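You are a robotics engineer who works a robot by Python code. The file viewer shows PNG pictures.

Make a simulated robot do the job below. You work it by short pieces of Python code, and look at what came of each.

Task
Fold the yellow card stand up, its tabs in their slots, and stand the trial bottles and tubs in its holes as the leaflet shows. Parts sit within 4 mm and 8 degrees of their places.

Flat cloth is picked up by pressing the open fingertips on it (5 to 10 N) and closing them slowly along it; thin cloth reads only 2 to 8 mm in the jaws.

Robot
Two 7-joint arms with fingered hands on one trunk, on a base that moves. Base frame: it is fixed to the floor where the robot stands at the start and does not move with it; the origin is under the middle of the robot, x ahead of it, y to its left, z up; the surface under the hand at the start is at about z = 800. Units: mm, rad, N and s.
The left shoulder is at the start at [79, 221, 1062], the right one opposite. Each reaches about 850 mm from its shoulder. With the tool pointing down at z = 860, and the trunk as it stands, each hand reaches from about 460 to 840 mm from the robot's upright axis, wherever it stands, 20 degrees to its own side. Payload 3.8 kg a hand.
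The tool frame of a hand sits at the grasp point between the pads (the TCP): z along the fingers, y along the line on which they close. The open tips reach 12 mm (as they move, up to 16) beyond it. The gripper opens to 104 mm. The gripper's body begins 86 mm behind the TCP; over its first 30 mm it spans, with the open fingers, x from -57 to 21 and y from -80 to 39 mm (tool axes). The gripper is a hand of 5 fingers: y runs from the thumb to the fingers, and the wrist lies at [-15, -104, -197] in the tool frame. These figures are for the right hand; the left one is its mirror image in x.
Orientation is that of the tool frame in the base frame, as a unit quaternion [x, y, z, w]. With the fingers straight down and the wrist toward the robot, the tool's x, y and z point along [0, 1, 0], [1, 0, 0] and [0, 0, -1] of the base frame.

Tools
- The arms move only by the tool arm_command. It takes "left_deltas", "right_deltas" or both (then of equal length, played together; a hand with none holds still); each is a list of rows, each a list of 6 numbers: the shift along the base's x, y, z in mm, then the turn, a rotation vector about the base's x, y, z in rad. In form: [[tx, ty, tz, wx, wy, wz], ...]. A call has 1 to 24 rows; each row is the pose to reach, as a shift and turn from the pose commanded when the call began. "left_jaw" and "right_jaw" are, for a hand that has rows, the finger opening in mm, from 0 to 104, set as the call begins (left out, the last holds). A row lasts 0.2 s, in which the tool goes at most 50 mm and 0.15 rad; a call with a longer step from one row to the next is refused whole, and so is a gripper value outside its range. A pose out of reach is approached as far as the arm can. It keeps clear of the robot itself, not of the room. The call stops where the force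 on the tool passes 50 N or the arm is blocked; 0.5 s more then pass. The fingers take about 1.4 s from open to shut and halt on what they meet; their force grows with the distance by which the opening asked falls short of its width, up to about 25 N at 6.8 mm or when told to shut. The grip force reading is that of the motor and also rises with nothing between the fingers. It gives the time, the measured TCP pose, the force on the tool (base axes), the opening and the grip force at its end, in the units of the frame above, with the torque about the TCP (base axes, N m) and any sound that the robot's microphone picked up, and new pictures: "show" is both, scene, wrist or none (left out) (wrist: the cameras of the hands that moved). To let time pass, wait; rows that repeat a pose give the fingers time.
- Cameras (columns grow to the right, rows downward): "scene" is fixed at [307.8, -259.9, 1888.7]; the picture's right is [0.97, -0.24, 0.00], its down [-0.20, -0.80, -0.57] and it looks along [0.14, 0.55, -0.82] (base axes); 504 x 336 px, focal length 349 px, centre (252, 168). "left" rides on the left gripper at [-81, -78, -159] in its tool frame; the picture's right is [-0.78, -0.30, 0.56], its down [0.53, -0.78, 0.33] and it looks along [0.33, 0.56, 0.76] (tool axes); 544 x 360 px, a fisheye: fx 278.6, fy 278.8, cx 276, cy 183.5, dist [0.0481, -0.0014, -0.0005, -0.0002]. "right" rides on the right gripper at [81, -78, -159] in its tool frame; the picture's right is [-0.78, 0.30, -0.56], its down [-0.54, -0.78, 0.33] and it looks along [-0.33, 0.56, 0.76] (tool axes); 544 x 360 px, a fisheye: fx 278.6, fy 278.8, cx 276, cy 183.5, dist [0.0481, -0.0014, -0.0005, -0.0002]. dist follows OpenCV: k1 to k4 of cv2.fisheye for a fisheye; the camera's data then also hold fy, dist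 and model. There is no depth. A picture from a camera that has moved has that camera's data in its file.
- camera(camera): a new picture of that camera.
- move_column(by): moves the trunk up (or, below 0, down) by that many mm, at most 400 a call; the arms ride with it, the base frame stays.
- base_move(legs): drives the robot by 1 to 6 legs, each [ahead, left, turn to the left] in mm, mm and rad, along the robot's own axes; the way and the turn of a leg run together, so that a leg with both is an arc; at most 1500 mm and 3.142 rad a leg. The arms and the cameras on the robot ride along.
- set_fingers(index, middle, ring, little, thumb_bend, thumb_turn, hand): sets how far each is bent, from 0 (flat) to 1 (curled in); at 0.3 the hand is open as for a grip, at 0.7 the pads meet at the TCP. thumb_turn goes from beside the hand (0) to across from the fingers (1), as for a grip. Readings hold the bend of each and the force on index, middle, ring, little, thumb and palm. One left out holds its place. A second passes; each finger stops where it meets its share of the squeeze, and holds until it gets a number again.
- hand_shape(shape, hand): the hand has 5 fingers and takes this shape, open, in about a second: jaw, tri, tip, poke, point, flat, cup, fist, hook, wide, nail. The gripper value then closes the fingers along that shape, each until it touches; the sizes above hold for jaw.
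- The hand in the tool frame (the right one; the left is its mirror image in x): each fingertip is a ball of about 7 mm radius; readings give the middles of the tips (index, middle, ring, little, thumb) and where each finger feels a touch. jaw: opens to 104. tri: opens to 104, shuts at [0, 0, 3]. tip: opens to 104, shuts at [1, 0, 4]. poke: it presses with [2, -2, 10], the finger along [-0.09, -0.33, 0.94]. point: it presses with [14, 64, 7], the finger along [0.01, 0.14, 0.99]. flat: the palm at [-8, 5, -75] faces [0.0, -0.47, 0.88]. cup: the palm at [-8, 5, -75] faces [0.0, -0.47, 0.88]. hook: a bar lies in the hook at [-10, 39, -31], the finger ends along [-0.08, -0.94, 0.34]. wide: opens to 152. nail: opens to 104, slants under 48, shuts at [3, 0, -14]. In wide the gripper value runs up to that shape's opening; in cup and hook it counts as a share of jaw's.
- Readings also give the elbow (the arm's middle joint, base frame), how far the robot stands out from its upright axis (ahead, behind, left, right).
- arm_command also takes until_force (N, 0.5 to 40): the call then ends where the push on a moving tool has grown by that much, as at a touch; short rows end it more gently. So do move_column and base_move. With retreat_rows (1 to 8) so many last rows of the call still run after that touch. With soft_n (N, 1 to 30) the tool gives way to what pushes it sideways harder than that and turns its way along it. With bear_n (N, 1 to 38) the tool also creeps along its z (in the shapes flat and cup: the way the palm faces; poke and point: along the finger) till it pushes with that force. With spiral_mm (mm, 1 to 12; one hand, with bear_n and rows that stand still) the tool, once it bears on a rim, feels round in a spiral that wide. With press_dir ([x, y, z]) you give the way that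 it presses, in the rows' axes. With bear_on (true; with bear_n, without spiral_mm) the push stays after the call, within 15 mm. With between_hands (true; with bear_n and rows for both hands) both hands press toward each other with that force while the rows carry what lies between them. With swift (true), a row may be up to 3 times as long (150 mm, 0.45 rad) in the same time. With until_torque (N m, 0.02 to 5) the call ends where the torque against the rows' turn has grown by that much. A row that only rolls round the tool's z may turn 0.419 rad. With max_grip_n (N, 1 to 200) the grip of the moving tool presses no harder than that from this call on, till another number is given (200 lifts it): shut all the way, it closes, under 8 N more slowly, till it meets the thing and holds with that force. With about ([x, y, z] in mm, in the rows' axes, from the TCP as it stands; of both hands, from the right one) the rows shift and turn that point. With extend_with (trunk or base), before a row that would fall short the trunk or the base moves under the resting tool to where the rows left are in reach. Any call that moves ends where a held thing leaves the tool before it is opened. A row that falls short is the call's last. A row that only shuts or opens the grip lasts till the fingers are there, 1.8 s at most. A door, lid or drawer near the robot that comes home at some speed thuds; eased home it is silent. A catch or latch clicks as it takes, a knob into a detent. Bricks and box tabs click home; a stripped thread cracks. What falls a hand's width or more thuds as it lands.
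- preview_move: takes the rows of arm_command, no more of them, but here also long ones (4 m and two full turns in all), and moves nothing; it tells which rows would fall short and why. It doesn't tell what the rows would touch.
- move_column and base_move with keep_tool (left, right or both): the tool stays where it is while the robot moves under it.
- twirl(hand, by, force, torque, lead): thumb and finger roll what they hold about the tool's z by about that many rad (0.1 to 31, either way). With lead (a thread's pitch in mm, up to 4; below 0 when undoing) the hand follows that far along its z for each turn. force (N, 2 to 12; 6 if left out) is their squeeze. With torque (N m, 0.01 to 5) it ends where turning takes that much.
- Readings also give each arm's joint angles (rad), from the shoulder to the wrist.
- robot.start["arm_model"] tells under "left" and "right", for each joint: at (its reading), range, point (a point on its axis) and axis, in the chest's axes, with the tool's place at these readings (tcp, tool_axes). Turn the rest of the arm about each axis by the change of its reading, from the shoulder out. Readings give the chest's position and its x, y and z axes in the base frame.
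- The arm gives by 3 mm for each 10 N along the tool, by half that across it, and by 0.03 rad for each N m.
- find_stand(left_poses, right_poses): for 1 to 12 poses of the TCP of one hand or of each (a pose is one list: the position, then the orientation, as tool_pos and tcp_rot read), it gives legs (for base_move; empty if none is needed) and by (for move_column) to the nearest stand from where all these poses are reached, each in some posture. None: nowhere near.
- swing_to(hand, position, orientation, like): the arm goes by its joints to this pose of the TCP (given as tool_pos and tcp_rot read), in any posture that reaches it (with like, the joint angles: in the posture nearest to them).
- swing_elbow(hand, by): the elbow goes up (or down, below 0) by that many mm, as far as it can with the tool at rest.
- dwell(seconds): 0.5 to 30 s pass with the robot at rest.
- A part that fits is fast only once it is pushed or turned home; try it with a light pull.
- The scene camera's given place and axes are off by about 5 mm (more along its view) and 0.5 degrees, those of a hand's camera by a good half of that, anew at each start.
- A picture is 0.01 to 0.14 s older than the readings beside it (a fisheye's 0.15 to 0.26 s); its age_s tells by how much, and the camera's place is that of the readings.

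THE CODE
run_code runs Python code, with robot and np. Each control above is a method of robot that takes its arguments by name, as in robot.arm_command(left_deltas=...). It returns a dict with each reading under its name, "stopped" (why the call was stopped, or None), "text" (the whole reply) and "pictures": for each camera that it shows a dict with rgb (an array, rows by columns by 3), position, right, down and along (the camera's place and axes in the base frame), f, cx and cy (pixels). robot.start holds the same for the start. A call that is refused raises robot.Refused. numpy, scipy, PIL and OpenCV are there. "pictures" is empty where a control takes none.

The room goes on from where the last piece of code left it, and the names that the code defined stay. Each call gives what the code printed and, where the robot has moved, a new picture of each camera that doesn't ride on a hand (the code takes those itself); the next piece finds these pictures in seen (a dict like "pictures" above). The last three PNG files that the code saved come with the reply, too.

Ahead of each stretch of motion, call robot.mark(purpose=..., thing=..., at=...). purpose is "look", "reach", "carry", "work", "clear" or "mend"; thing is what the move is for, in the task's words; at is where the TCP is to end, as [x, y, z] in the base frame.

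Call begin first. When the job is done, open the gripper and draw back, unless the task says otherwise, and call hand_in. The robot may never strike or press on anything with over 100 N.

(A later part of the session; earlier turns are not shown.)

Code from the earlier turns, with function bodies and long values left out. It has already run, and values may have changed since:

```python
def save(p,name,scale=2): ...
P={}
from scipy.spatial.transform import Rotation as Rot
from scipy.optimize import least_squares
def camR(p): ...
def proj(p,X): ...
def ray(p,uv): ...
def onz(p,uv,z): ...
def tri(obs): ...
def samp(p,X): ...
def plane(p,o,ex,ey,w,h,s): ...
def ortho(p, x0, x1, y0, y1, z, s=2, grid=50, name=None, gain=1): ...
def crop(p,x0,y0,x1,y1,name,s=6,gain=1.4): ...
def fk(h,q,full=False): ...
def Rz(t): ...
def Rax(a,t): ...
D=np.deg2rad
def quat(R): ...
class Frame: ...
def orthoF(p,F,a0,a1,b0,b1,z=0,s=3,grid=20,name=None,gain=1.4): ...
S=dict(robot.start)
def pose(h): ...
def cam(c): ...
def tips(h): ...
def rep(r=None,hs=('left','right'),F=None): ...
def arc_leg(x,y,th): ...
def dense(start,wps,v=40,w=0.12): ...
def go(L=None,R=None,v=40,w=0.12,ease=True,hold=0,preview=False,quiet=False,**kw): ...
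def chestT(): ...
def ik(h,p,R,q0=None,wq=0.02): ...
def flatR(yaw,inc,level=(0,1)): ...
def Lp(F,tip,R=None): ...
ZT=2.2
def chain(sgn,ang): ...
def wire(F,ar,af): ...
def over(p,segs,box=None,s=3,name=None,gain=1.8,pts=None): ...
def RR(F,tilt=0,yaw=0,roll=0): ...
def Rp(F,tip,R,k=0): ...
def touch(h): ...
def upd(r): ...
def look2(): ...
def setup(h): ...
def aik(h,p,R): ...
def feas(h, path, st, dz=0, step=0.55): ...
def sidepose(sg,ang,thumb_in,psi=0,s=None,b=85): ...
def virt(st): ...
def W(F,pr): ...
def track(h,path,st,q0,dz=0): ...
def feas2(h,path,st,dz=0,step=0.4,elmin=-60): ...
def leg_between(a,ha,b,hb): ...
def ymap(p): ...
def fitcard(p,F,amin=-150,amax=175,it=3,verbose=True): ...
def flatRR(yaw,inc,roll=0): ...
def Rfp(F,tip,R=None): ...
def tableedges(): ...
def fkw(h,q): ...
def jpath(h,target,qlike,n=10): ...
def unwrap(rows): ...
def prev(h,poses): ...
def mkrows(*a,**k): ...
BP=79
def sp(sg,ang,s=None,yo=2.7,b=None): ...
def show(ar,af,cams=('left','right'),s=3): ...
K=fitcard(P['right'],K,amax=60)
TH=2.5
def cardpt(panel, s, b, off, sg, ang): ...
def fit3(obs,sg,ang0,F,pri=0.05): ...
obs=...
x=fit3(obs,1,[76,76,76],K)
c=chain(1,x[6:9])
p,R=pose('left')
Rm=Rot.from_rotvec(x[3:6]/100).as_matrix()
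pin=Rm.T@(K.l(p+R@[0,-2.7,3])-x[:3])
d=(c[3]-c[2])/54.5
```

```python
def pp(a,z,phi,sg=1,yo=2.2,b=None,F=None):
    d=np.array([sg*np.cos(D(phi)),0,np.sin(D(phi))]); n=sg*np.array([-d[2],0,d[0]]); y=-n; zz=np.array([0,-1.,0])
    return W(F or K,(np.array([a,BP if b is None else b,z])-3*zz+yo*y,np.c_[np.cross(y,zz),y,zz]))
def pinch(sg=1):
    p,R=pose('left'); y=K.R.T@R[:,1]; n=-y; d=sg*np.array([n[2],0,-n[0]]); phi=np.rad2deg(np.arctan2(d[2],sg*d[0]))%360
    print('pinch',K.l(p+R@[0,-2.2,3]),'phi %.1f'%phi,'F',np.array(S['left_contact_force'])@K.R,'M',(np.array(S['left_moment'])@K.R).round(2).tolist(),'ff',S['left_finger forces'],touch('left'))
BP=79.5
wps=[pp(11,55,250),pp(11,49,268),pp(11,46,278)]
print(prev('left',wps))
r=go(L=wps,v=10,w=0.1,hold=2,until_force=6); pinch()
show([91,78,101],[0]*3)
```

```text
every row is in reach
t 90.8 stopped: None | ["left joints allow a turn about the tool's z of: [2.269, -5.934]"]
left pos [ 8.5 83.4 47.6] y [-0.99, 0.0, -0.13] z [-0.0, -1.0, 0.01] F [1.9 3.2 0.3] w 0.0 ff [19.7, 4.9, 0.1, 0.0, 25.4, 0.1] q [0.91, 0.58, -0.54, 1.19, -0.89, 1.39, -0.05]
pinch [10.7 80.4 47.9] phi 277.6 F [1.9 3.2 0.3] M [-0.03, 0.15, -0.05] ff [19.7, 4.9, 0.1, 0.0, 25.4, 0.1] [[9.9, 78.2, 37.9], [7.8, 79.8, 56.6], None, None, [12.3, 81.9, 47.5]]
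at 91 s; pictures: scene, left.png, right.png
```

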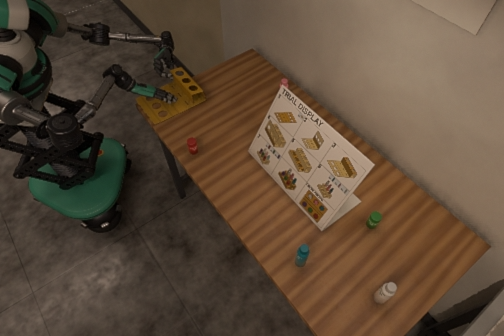

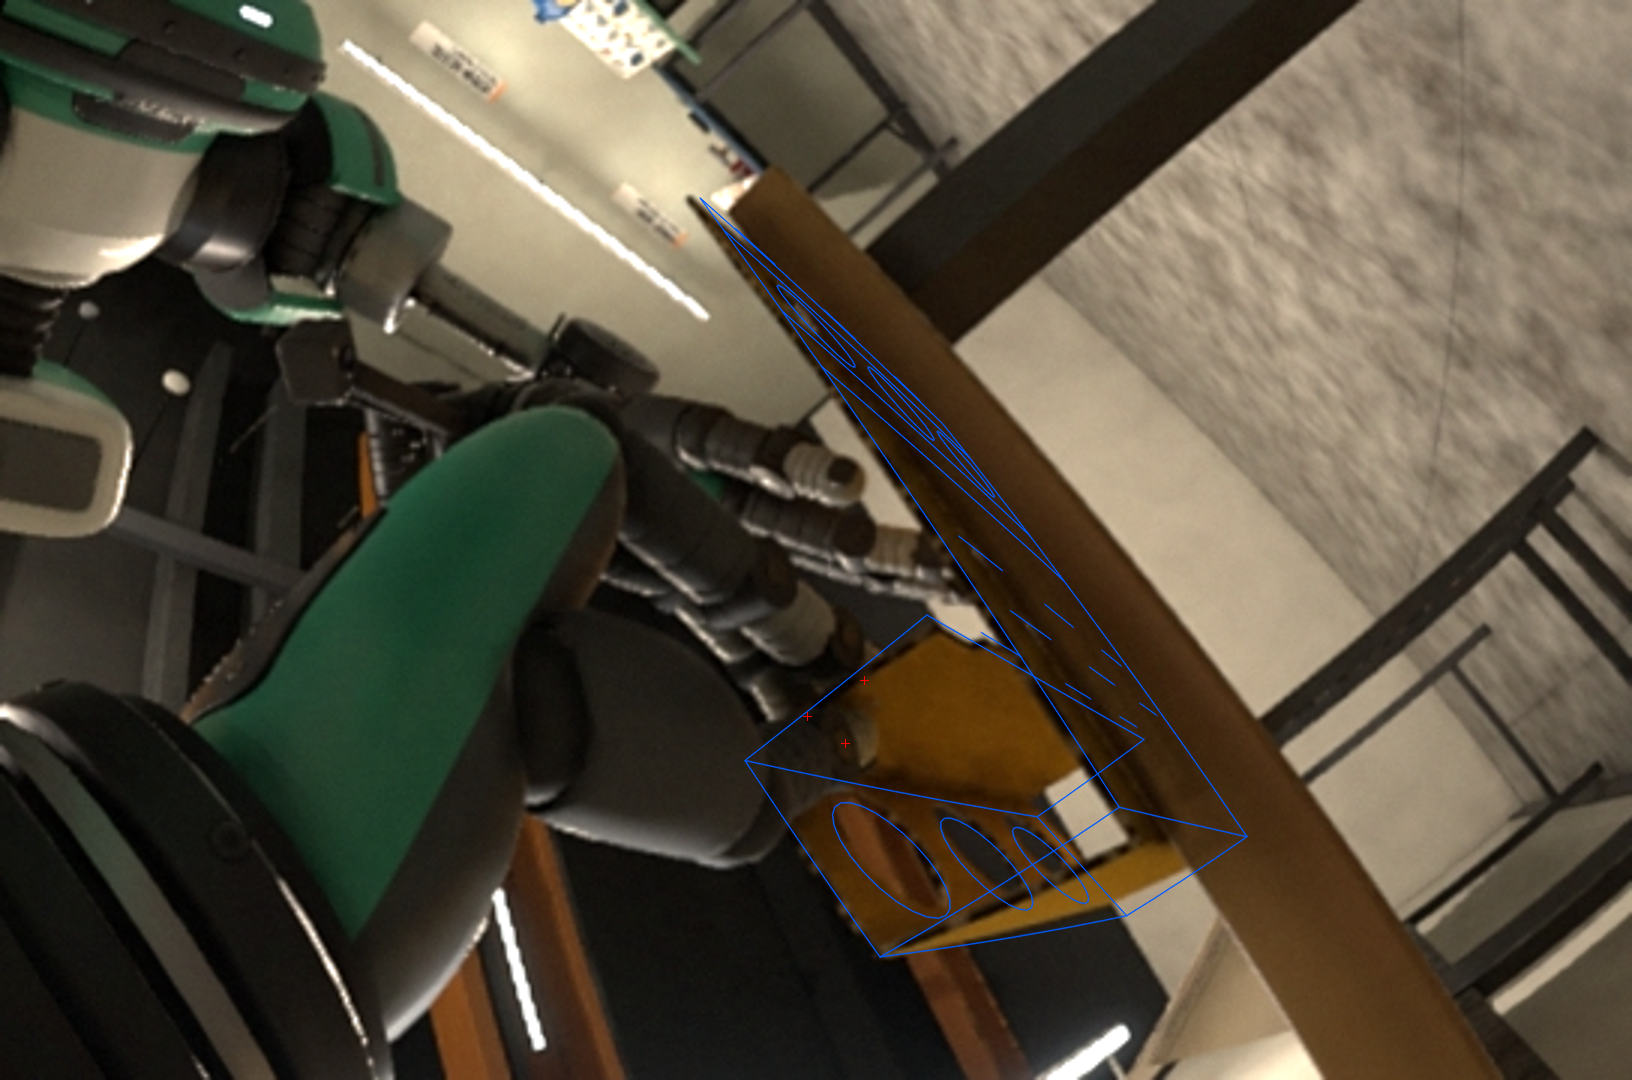

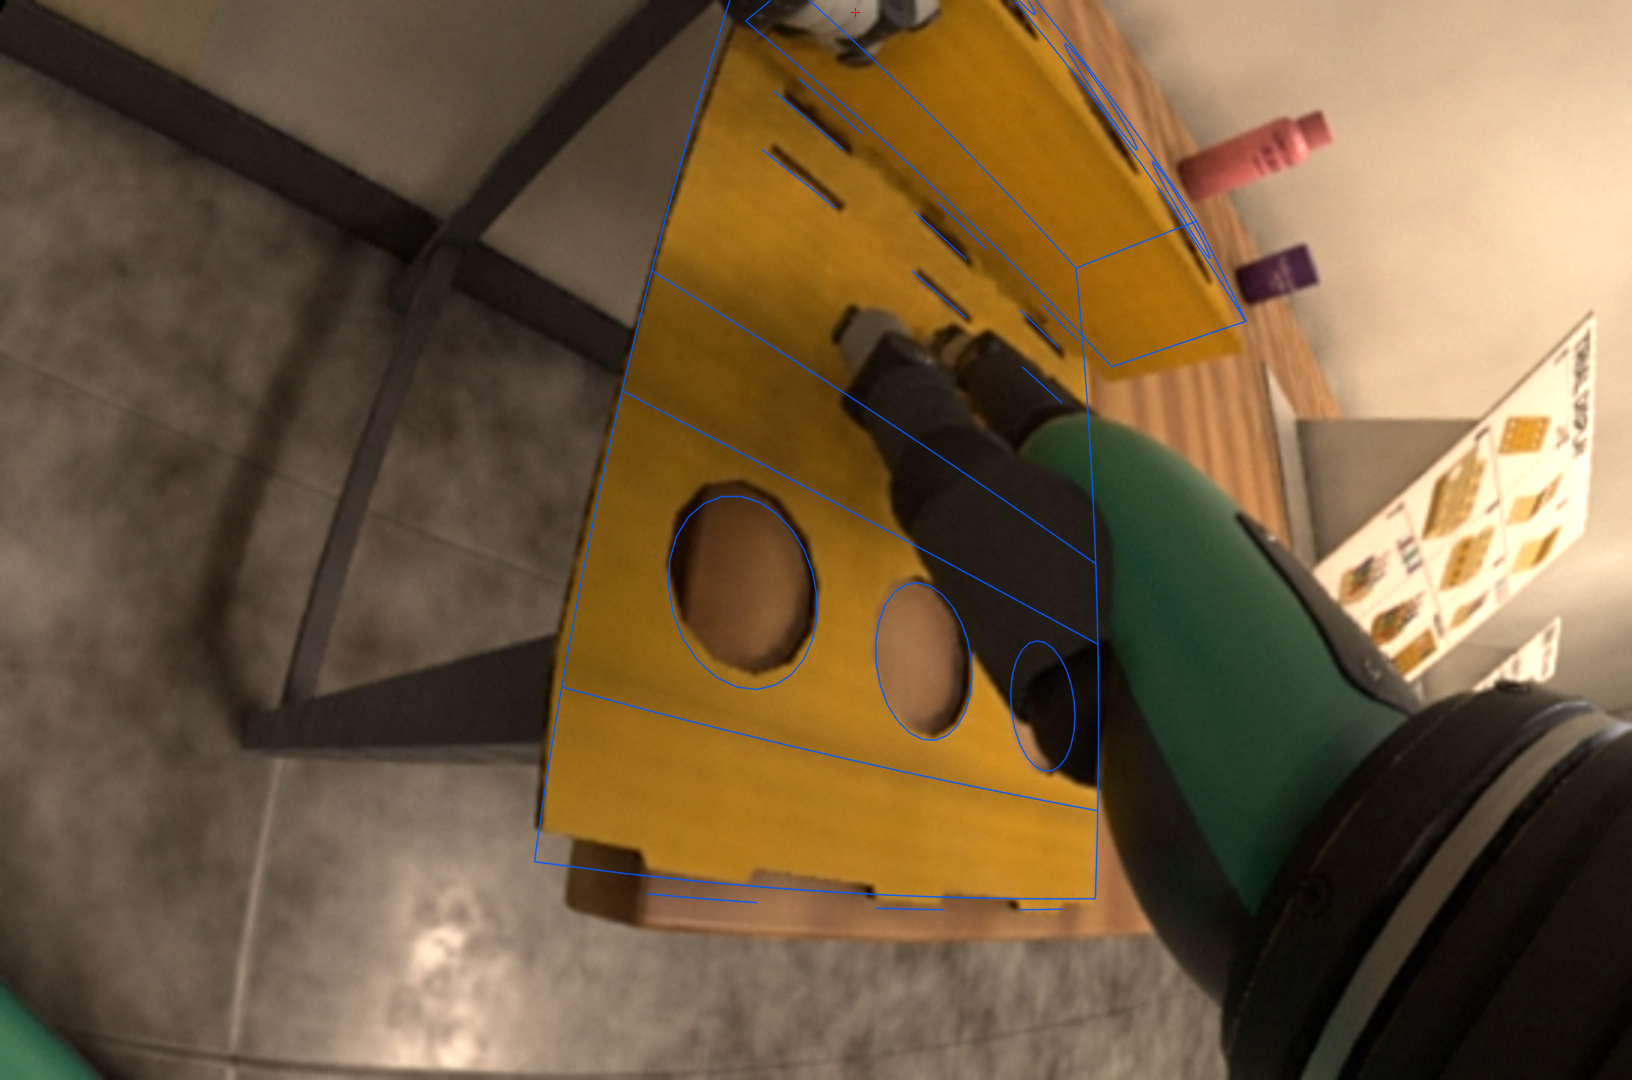

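```python
crop(P['right'],235,0,435,140,'c1.png',8,1.6)
crop(P['left'],240,170,420,330,'c2.png',7,2.4)
```

```text
at 91 s; pictures: c1.png, c2.png
```

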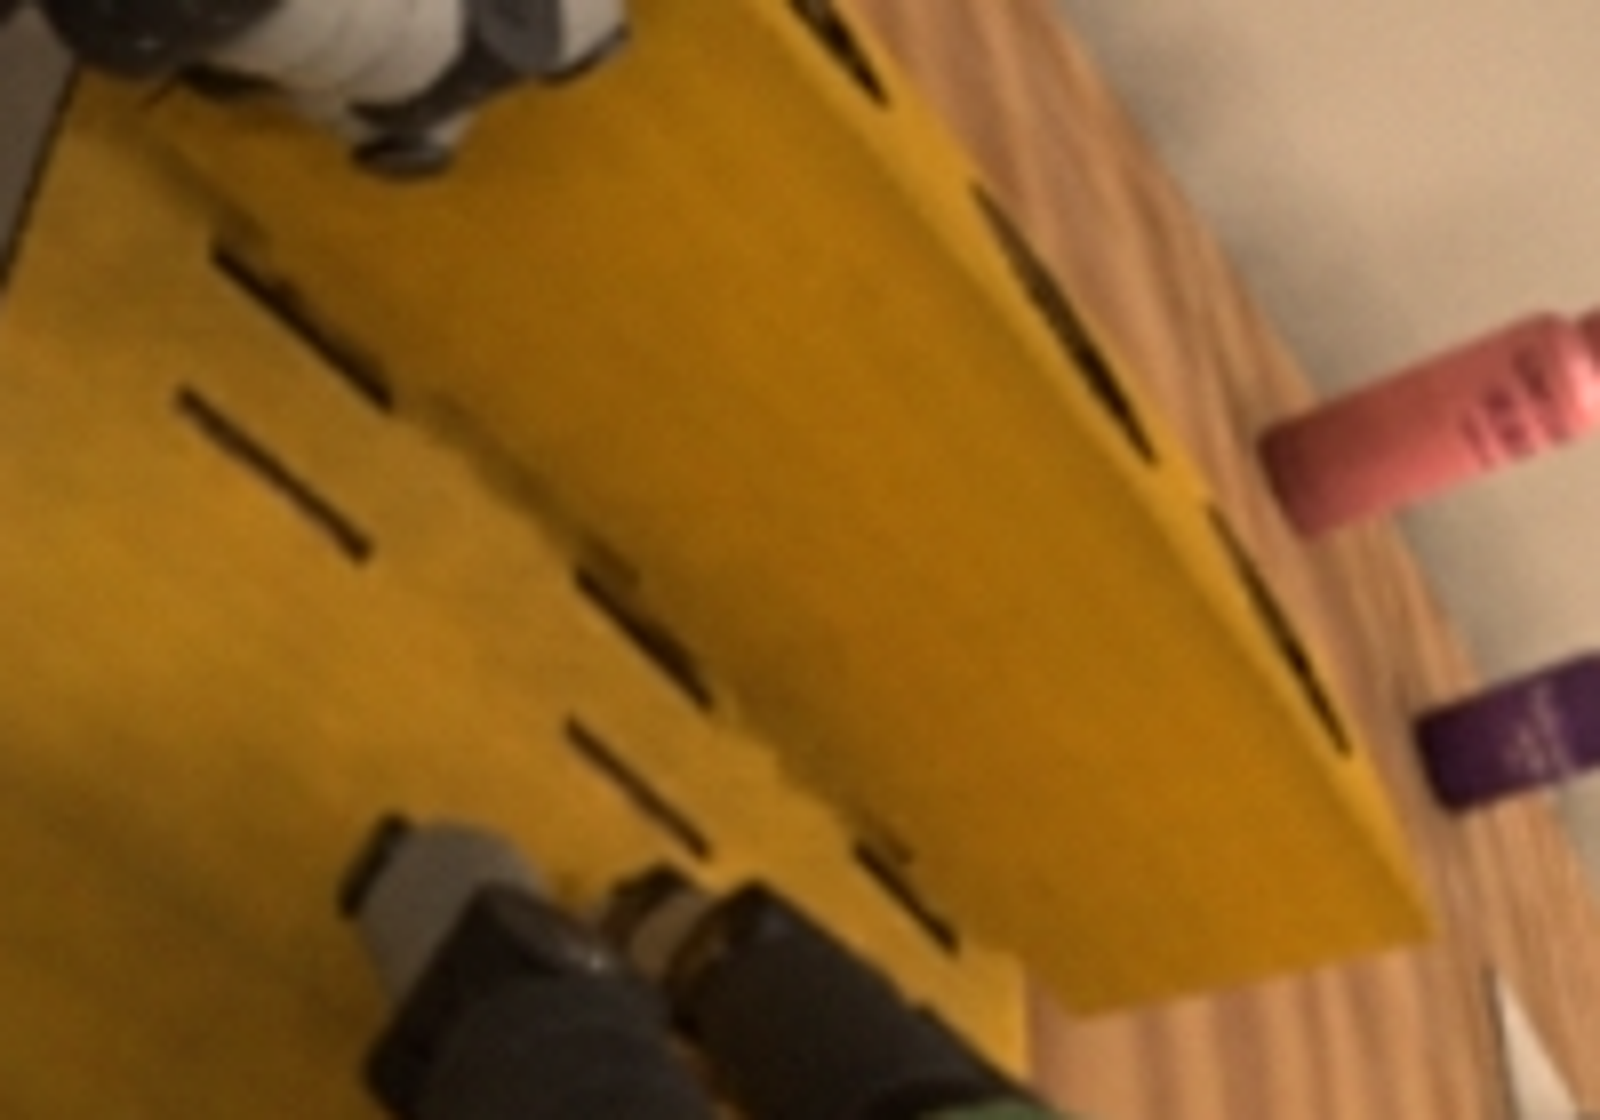

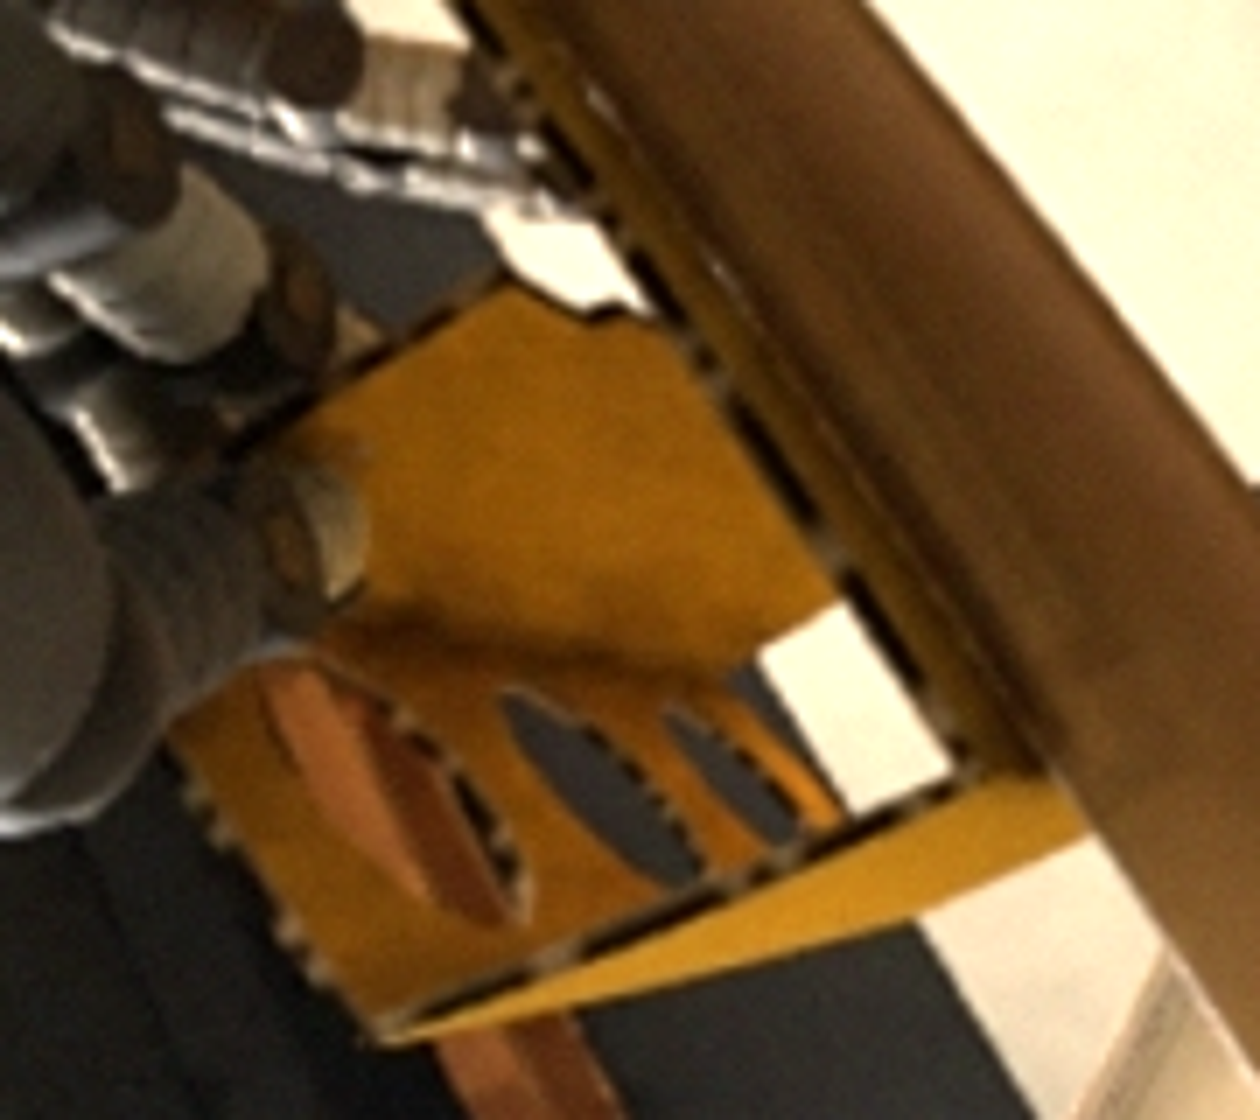

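```python
def onb(p,uv,b,F=None):
    F=F or K; o=F.l(p['position']); d=ray(p,np.array(uv,float))@F.R; return (o+d*(b-o[1])/d[1])[[0,2]]
z=lambda u,v:np.array([u,v])/7+[240,170]
for nm,uv,b in [('H1 in',z(955,772),93.5),('H2 in',z(390,1018),93.5),('end in',z(515,288),90.3),('end out',z(503,268),90.3),('wall mid in',z(250,455),92),('tab in corner',z(590,325),71.8),('base',z(615,250),93.5),('base',z(820,555),93.5),('base',z(445,5),93.5),('top in',z(175,730),93.5),('slot?',z(715,268),72.8),('slot2?',z(595,97),72.8)]:
    print(nm,onb(P['left'],uv,b))
z8=lambda u,v:(np.array([u,v])/8+[235,0])
print('R: end right corner',onb(P['right'],z8(1075,1018),-90.3),'H3 right',onb(P['right'],z8(1435,940),-93.5),'mid tab',onb(P['right'],z8(628,590),12.5),'right tab',onb(P['right'],z8(903,862),-46.8))
for uv in [(215,255),(392,405),(578,575),(710,703),(858,850),(957,948),(180,398),(368,555)]: print(K.l(onz(P['right'],z8(*uv),801.5)))
```

```text
H1 in [72.8  3.9]
H2 in [64.7 55.2]
end in [15.1 14.2]
end out [12.7 14.1]
wall mid in [12.3 44.1]
tab in corner [13.4 14.6]
base [20.1  4. ]
base [52.6  3.7]
base [-11.6   4.5]
top in [31.3 62.7]
slot? [17.5  1. ]
slot2? [-5.8  1.1]
R: end right corner [ 2.9 13.1] H3 right [-1.1 65.1] mid tab [ 3.3 11.6] right tab [ 3.3 10.7]
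[15.3 68.3  1.5]
[15.3 41.4  1.5]
[14.4  9.1  1.5]
[ 13.3 -17.2   1.5]
[ 12.2 -51.3   1.5]
[ 12.  -77.8   1.5]
[-8.3 69.1  1.5]
[-9.2 42.5  1.5]
at 91 s; pictures: none, as the robot has not moved
```

```python
p,R=pose('left')
def lmove(da,dz,dphi,sg=1,db=0,ref=None):
    p,R=ref or pose('left'); pin=p+R@[0,-2.2,3]; R2=Rax(K.R@[0,-sg,0],D(dphi))@R
    return pin+K.R@[da,db,dz]-R2@[0,-2.2,3],R2
r=go(L=[lmove(5.3,-3,-1.5),lmove(5.5,-15,-2.5)],v=2.5,w=0.03,ease=False,hold=0,until_force=4); pinch(); print(r['text'].split('\n')[-3:])
cam('left');cam('right')
crop(P['right'],235,0,435,140,'c1.png',8,1.6)
crop(P['left'],240,170,420,330,'c2.png',7,2.4)
```

```text
t 92.9 stopped: stopped in row 8 (left hand): the force on the tool changed by as much as was asked; the commanded pose now lies on the row's line, as far along as the tool got | ["left joints allow a turn about the tool's z of: [2.443, -5.934]", "stopped in row 8 (left hand): the force on the tool changed by as much as was asked; the commanded pose now lies on the row's line, as far along as the tool got"]
left pos [13.  81.5 38.6] y [-1.0, 0.01, -0.1] z [-0.01, -1.0, 0.0] F [-0.3  0.3  0.8] w 0.0 ff [16.7, 7.2, 0.0, 0.0, 23.5, 0.0] q [0.93, 0.56, -0.55, 1.12, -0.88, 1.42, -0.06]
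pinch [15.2 78.5 38.8] phi 275.5 F [-0.3  0.3  0.8] M [-0.05, 0.06, -0.07] ff [16.7, 7.2, 0.0, 0.0, 23.5, 0.0] [[15.8, 77.5, 31.2], [11.1, 77.6, 47.1], None, None, [16.7, 79.9, 39.4]]
['chest position: [-330.5, 1019.9, 1071.8]', 'chest axes: [[0.9495, -0.2017, -0.2402], [0.2078, 0.9782, 0.0], [0.235, -0.05, 0.9707]]', "stopped in row 8 (left hand): the force on the tool changed by as much as was asked; the commanded pose now lies on the row's line, as far along as the tool got"]
at 93 s; pictures: scene, c1.png, c2.png
```

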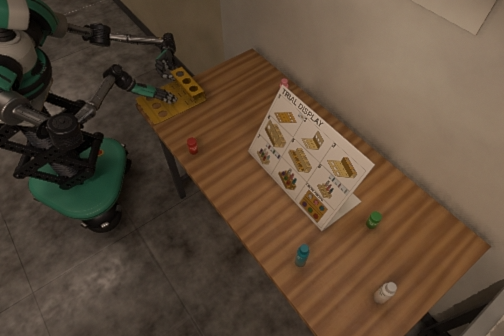

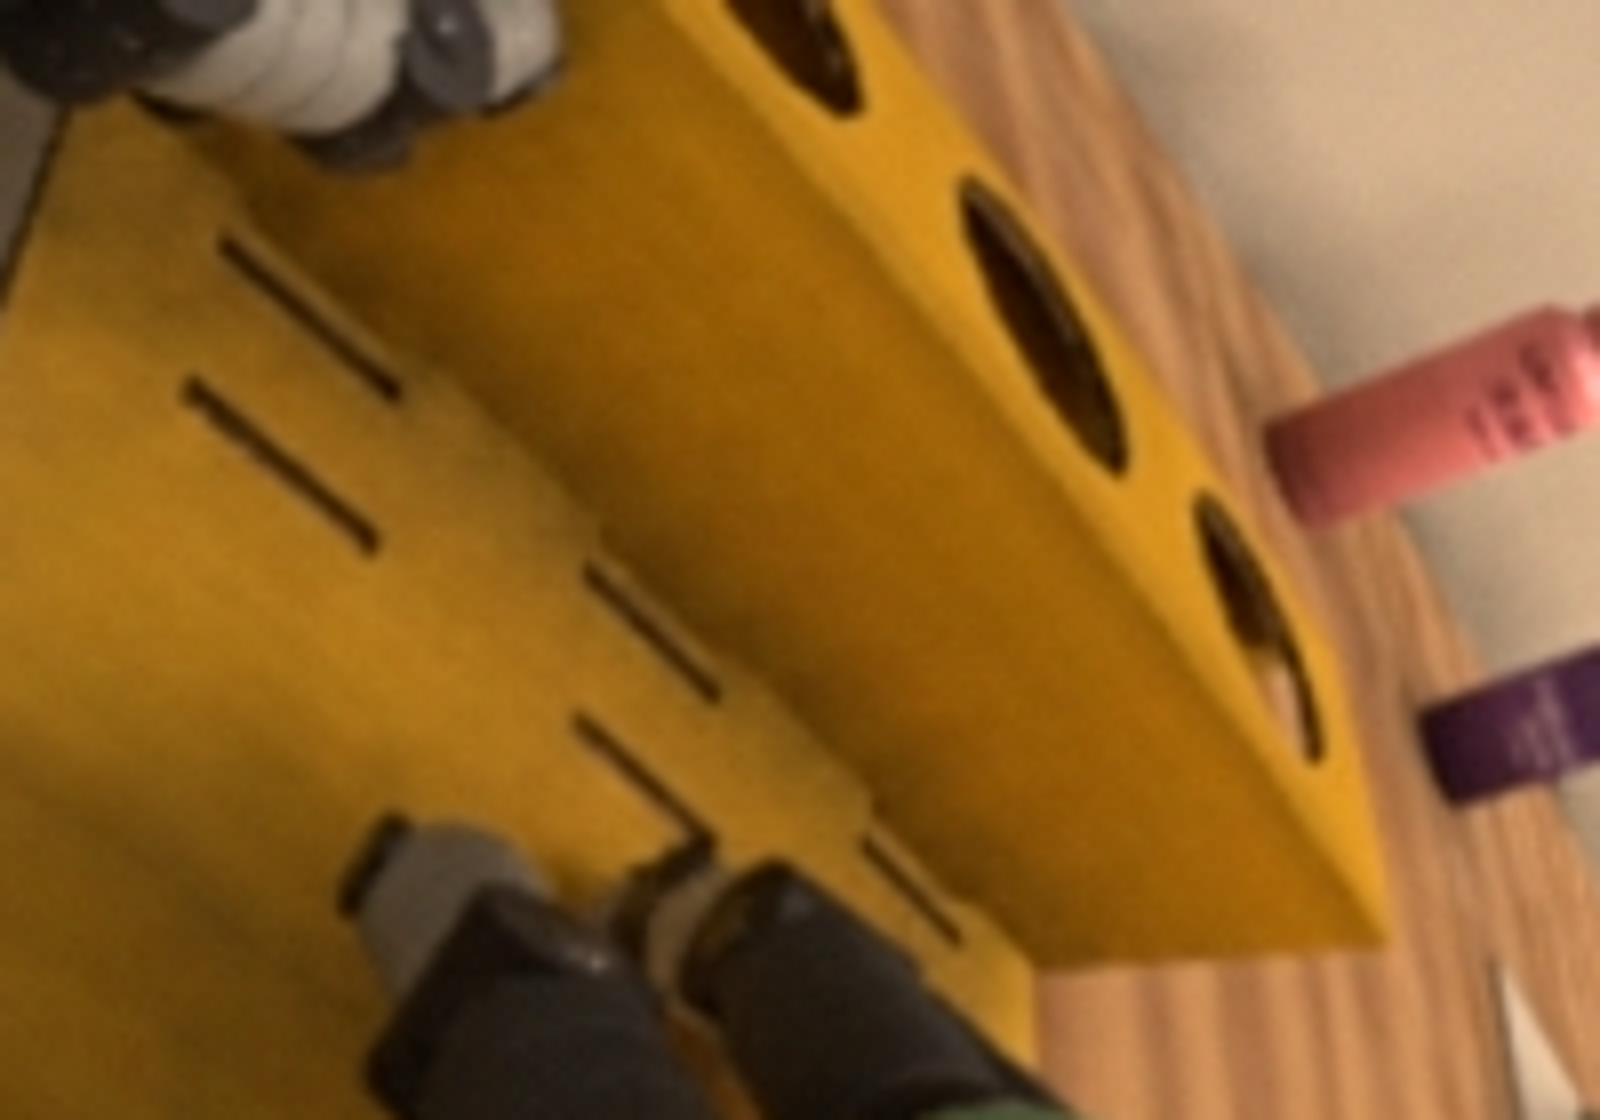

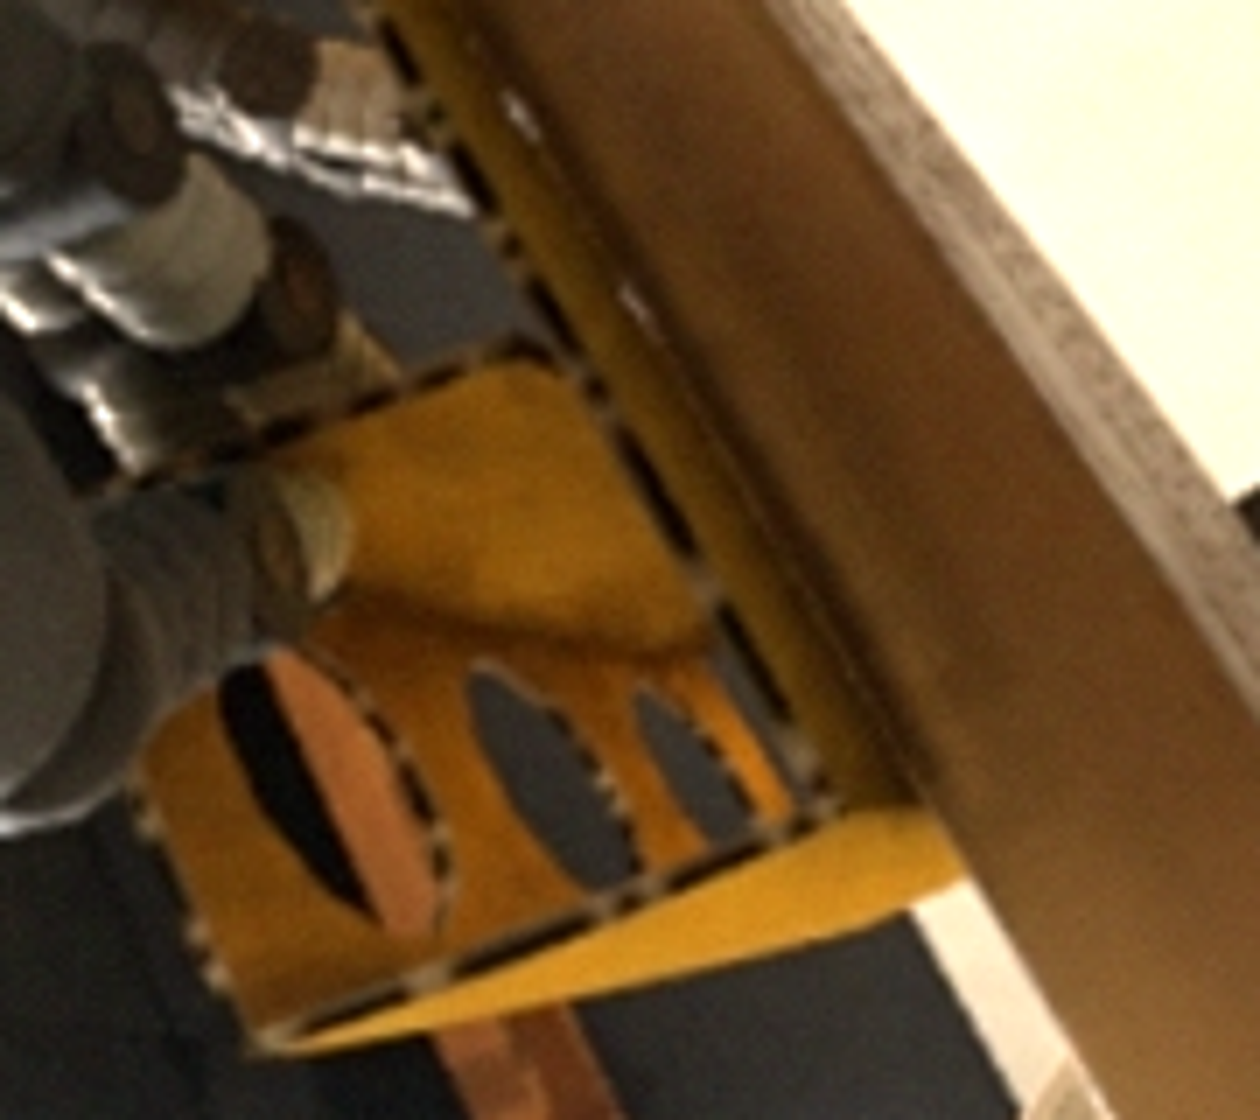

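```python
for nm,uv,b in [('H1 in',z(812,800),93.5),('H2 in',z(275,1015),93.5),('end in',z(505,358),90.3),('end out',z(497,335),90.3),('wall mid in',z(130,492),92.6),('base',z(520,290),93.5),('base',z(700,610),93.5),('top in',z(140,755),93.5),('slot?',z(628,295),72.8),('slot2?',z(512,100),72.8)]:
    print(nm,onb(P['left'],uv,b))
print('R: end right corner',onb(P['right'],z8(1040,968),-94.3),'H3 right',onb(P['right'],z8(1388,942),-97.5))
for uv in [(222,243),(400,395),(585,568),(718,697),(865,843),(962,942),(600,545),(875,822),(945,895)]: print(K.l(onz(P['right'],z8(*uv),802)))
```

```text
H1 in [71.8  4.4]
H2 in [64.8 55.3]
end in [23.9 10.2]
end out [21.5  9.8]
wall mid in [13.1 49.2]
base [21.  5.]
base [54.   4.9]
top in [37.1 58.4]
slot? [17.5  1.7]
slot2? [-8.4  1.6]
R: end right corner [18.1  4.5] H3 right [ 5.5 56.1]
[16.3 70.2  2. ]
[16.2 43.3  2. ]
[14.8 11.3  2. ]
[ 13.8 -15.1   2. ]
[ 12.7 -48.9   2. ]
[ 12.  -74.7   2. ]
[20.8  8.6  2. ]
[ 18.3 -51.8   2. ]
[ 17.6 -70.5   2. ]
at 93 s; pictures: none, as the robot has not moved
```

```python
r=go(L=[lmove(0,0,-12)],w=0.028,ease=False,hold=2,bear_n=2.5,press_dir=[0,0,-1]); pinch(); print([l for l in r['text'].split('\n') if 'sound' in l or 'click' in l or 'heard' in l])
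cam('left');cam('right')
crop(P['right'],235,0,435,140,'c1.png',8,1.6)
crop(P['left'],240,170,420,330,'c2.png',7,2.4)
```

```text
t 95.2 stopped: None | ["left joints allow a turn about the tool's z of: [2.618, -5.76]"]
left pos [12.8 81.5 38.8] y [-0.99, -0.0, 0.12] z [0.0, -1.0, 0.0] F [-0.9  0.1  0.4] w 0.0 ff [15.1, 8.9, 0.0, 0.0, 23.4, 0.0] q [0.92, 0.52, -0.53, 1.05, -0.78, 1.45, 0.04]
pinch [15.  78.5 38.5] phi 263.2 F [-0.9  0.1  0.4] M [0.0, 0.05, -0.05] ff [15.1, 8.9, 0.0, 0.0, 23.4, 0.0] [[13.1, 78.4, 30.1], [12.7, 78.2, 48.2], None, None, [16.7, 79.7, 38.4]]
[]
at 95 s; pictures: scene, c1.png, c2.png
```

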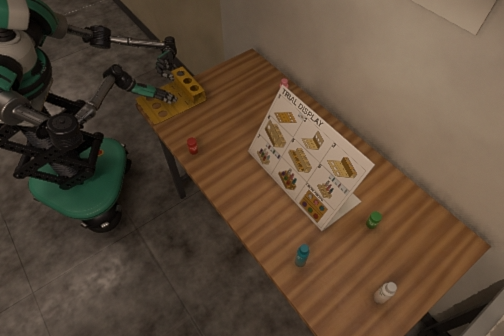

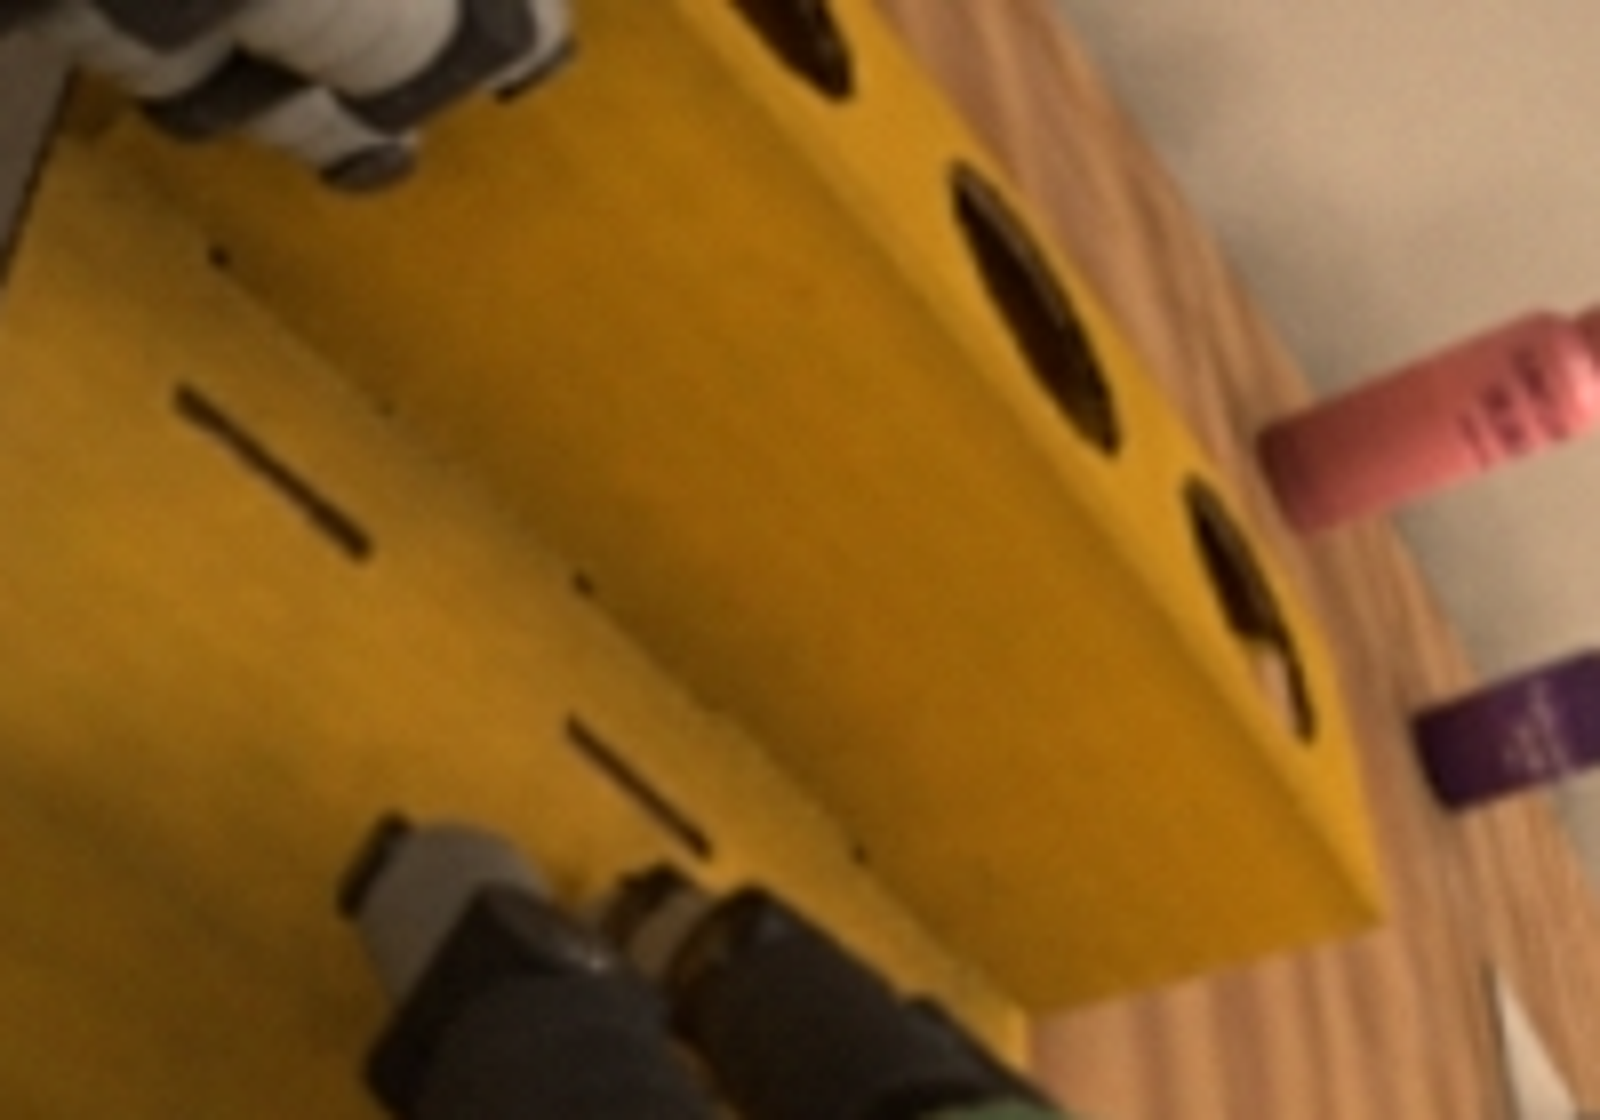

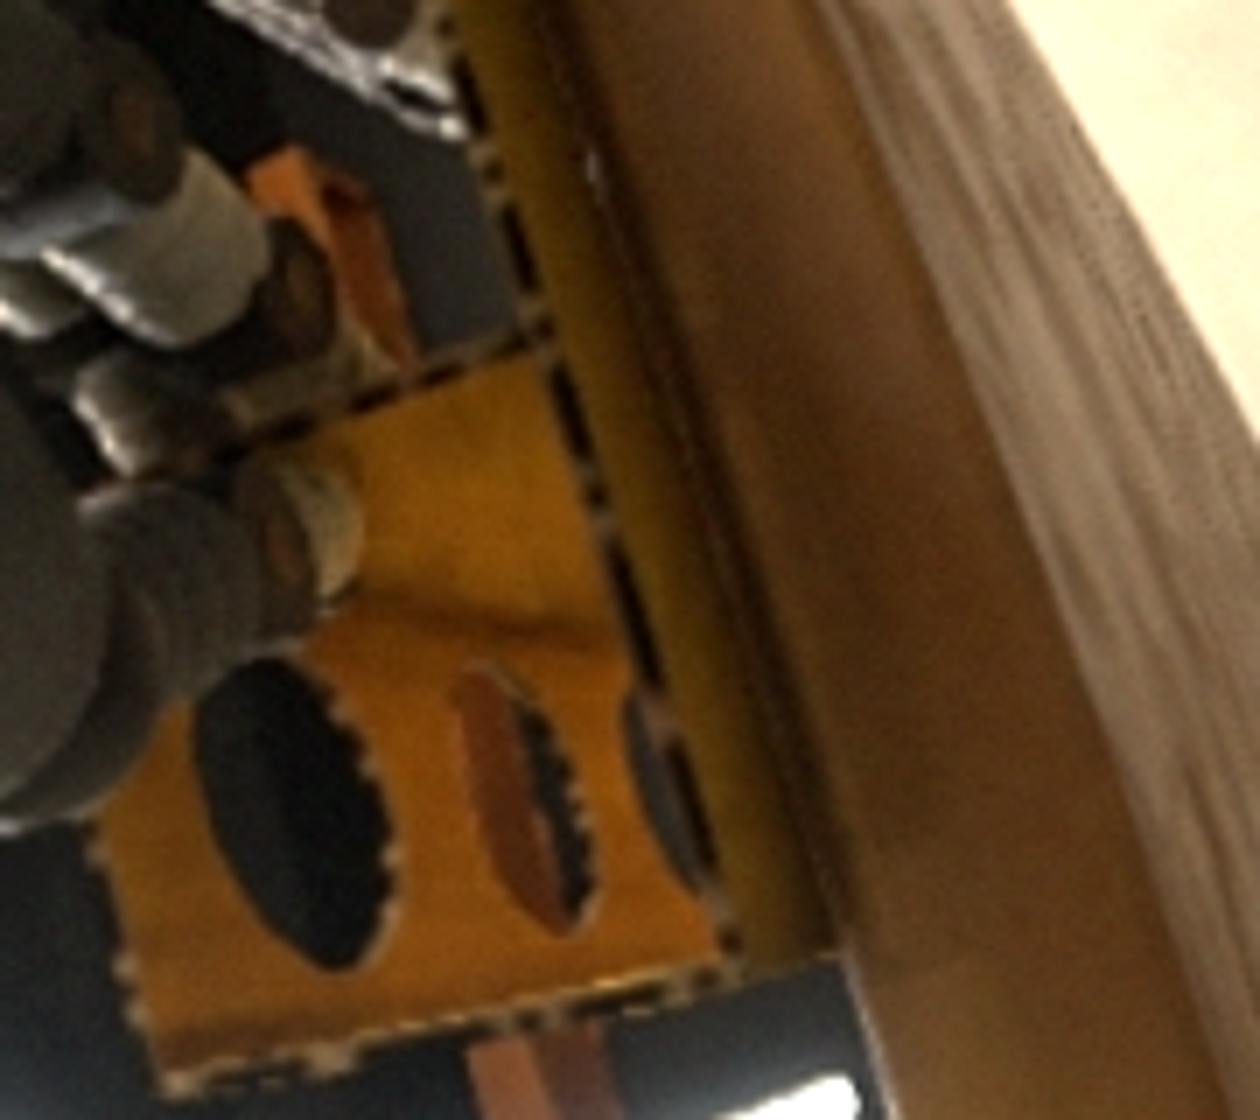

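```python
r=upd(robot.arm_command(left_deltas=[[0]*6]*7,bear_n=10,press_dir=[0,0,-1])); pinch(); print(r['text'].split('right_joint angles')[1]); print([k for k in r if not k.startswith('left') and not k.startswith('right')])
cam('left');cam('right')
crop(P['right'],235,0,435,140,'c1.png',8,1.6)
crop(P['left'],240,170,420,340,'c2.png',7,2.4)
```

```text
pinch [14.6 78.3 35.9] phi 263.5 F [-2.3  1.7  8.6] M [-0.02, -0.04, -0.04] ff [15.4, 10.4, 0.0, 0.0, 24.2, 0.0] [[13.8, 77.5, 27.7], [12.0, 77.1, 42.7], None, None, [16.4, 79.5, 35.0]]
: [1.614, 0.548, -1.606, 1.925, -2.456, 1.393, -2.058]
right_elbow: [-106.4, 619.8, 1009.3]
left joints allow a turn about the tool's z of: [2.618, -5.76]
trunk travel left (down, up): [-151.0, 305.0]
robot x, y, heading: [-368.7, 1027.9, -0.209]
stands out: [648.0, 364.0, 422.0, 405.0]
chest position: [-330.2, 1021.2, 1071.8]
chest axes: [[0.9498, -0.2017, -0.239], [0.2077, 0.9782, 0.0001], [0.2338, -0.0498, 0.971]]
heard: click, click, click
['stopped', 'text', 'time_s', 'trunk travel left (down, up)', 'robot x, y, heading', 'stands out', 'chest position', 'chest axes', 'heard', 'pictures']
at 97 s; pictures: scene, c1.png, c2.png
```

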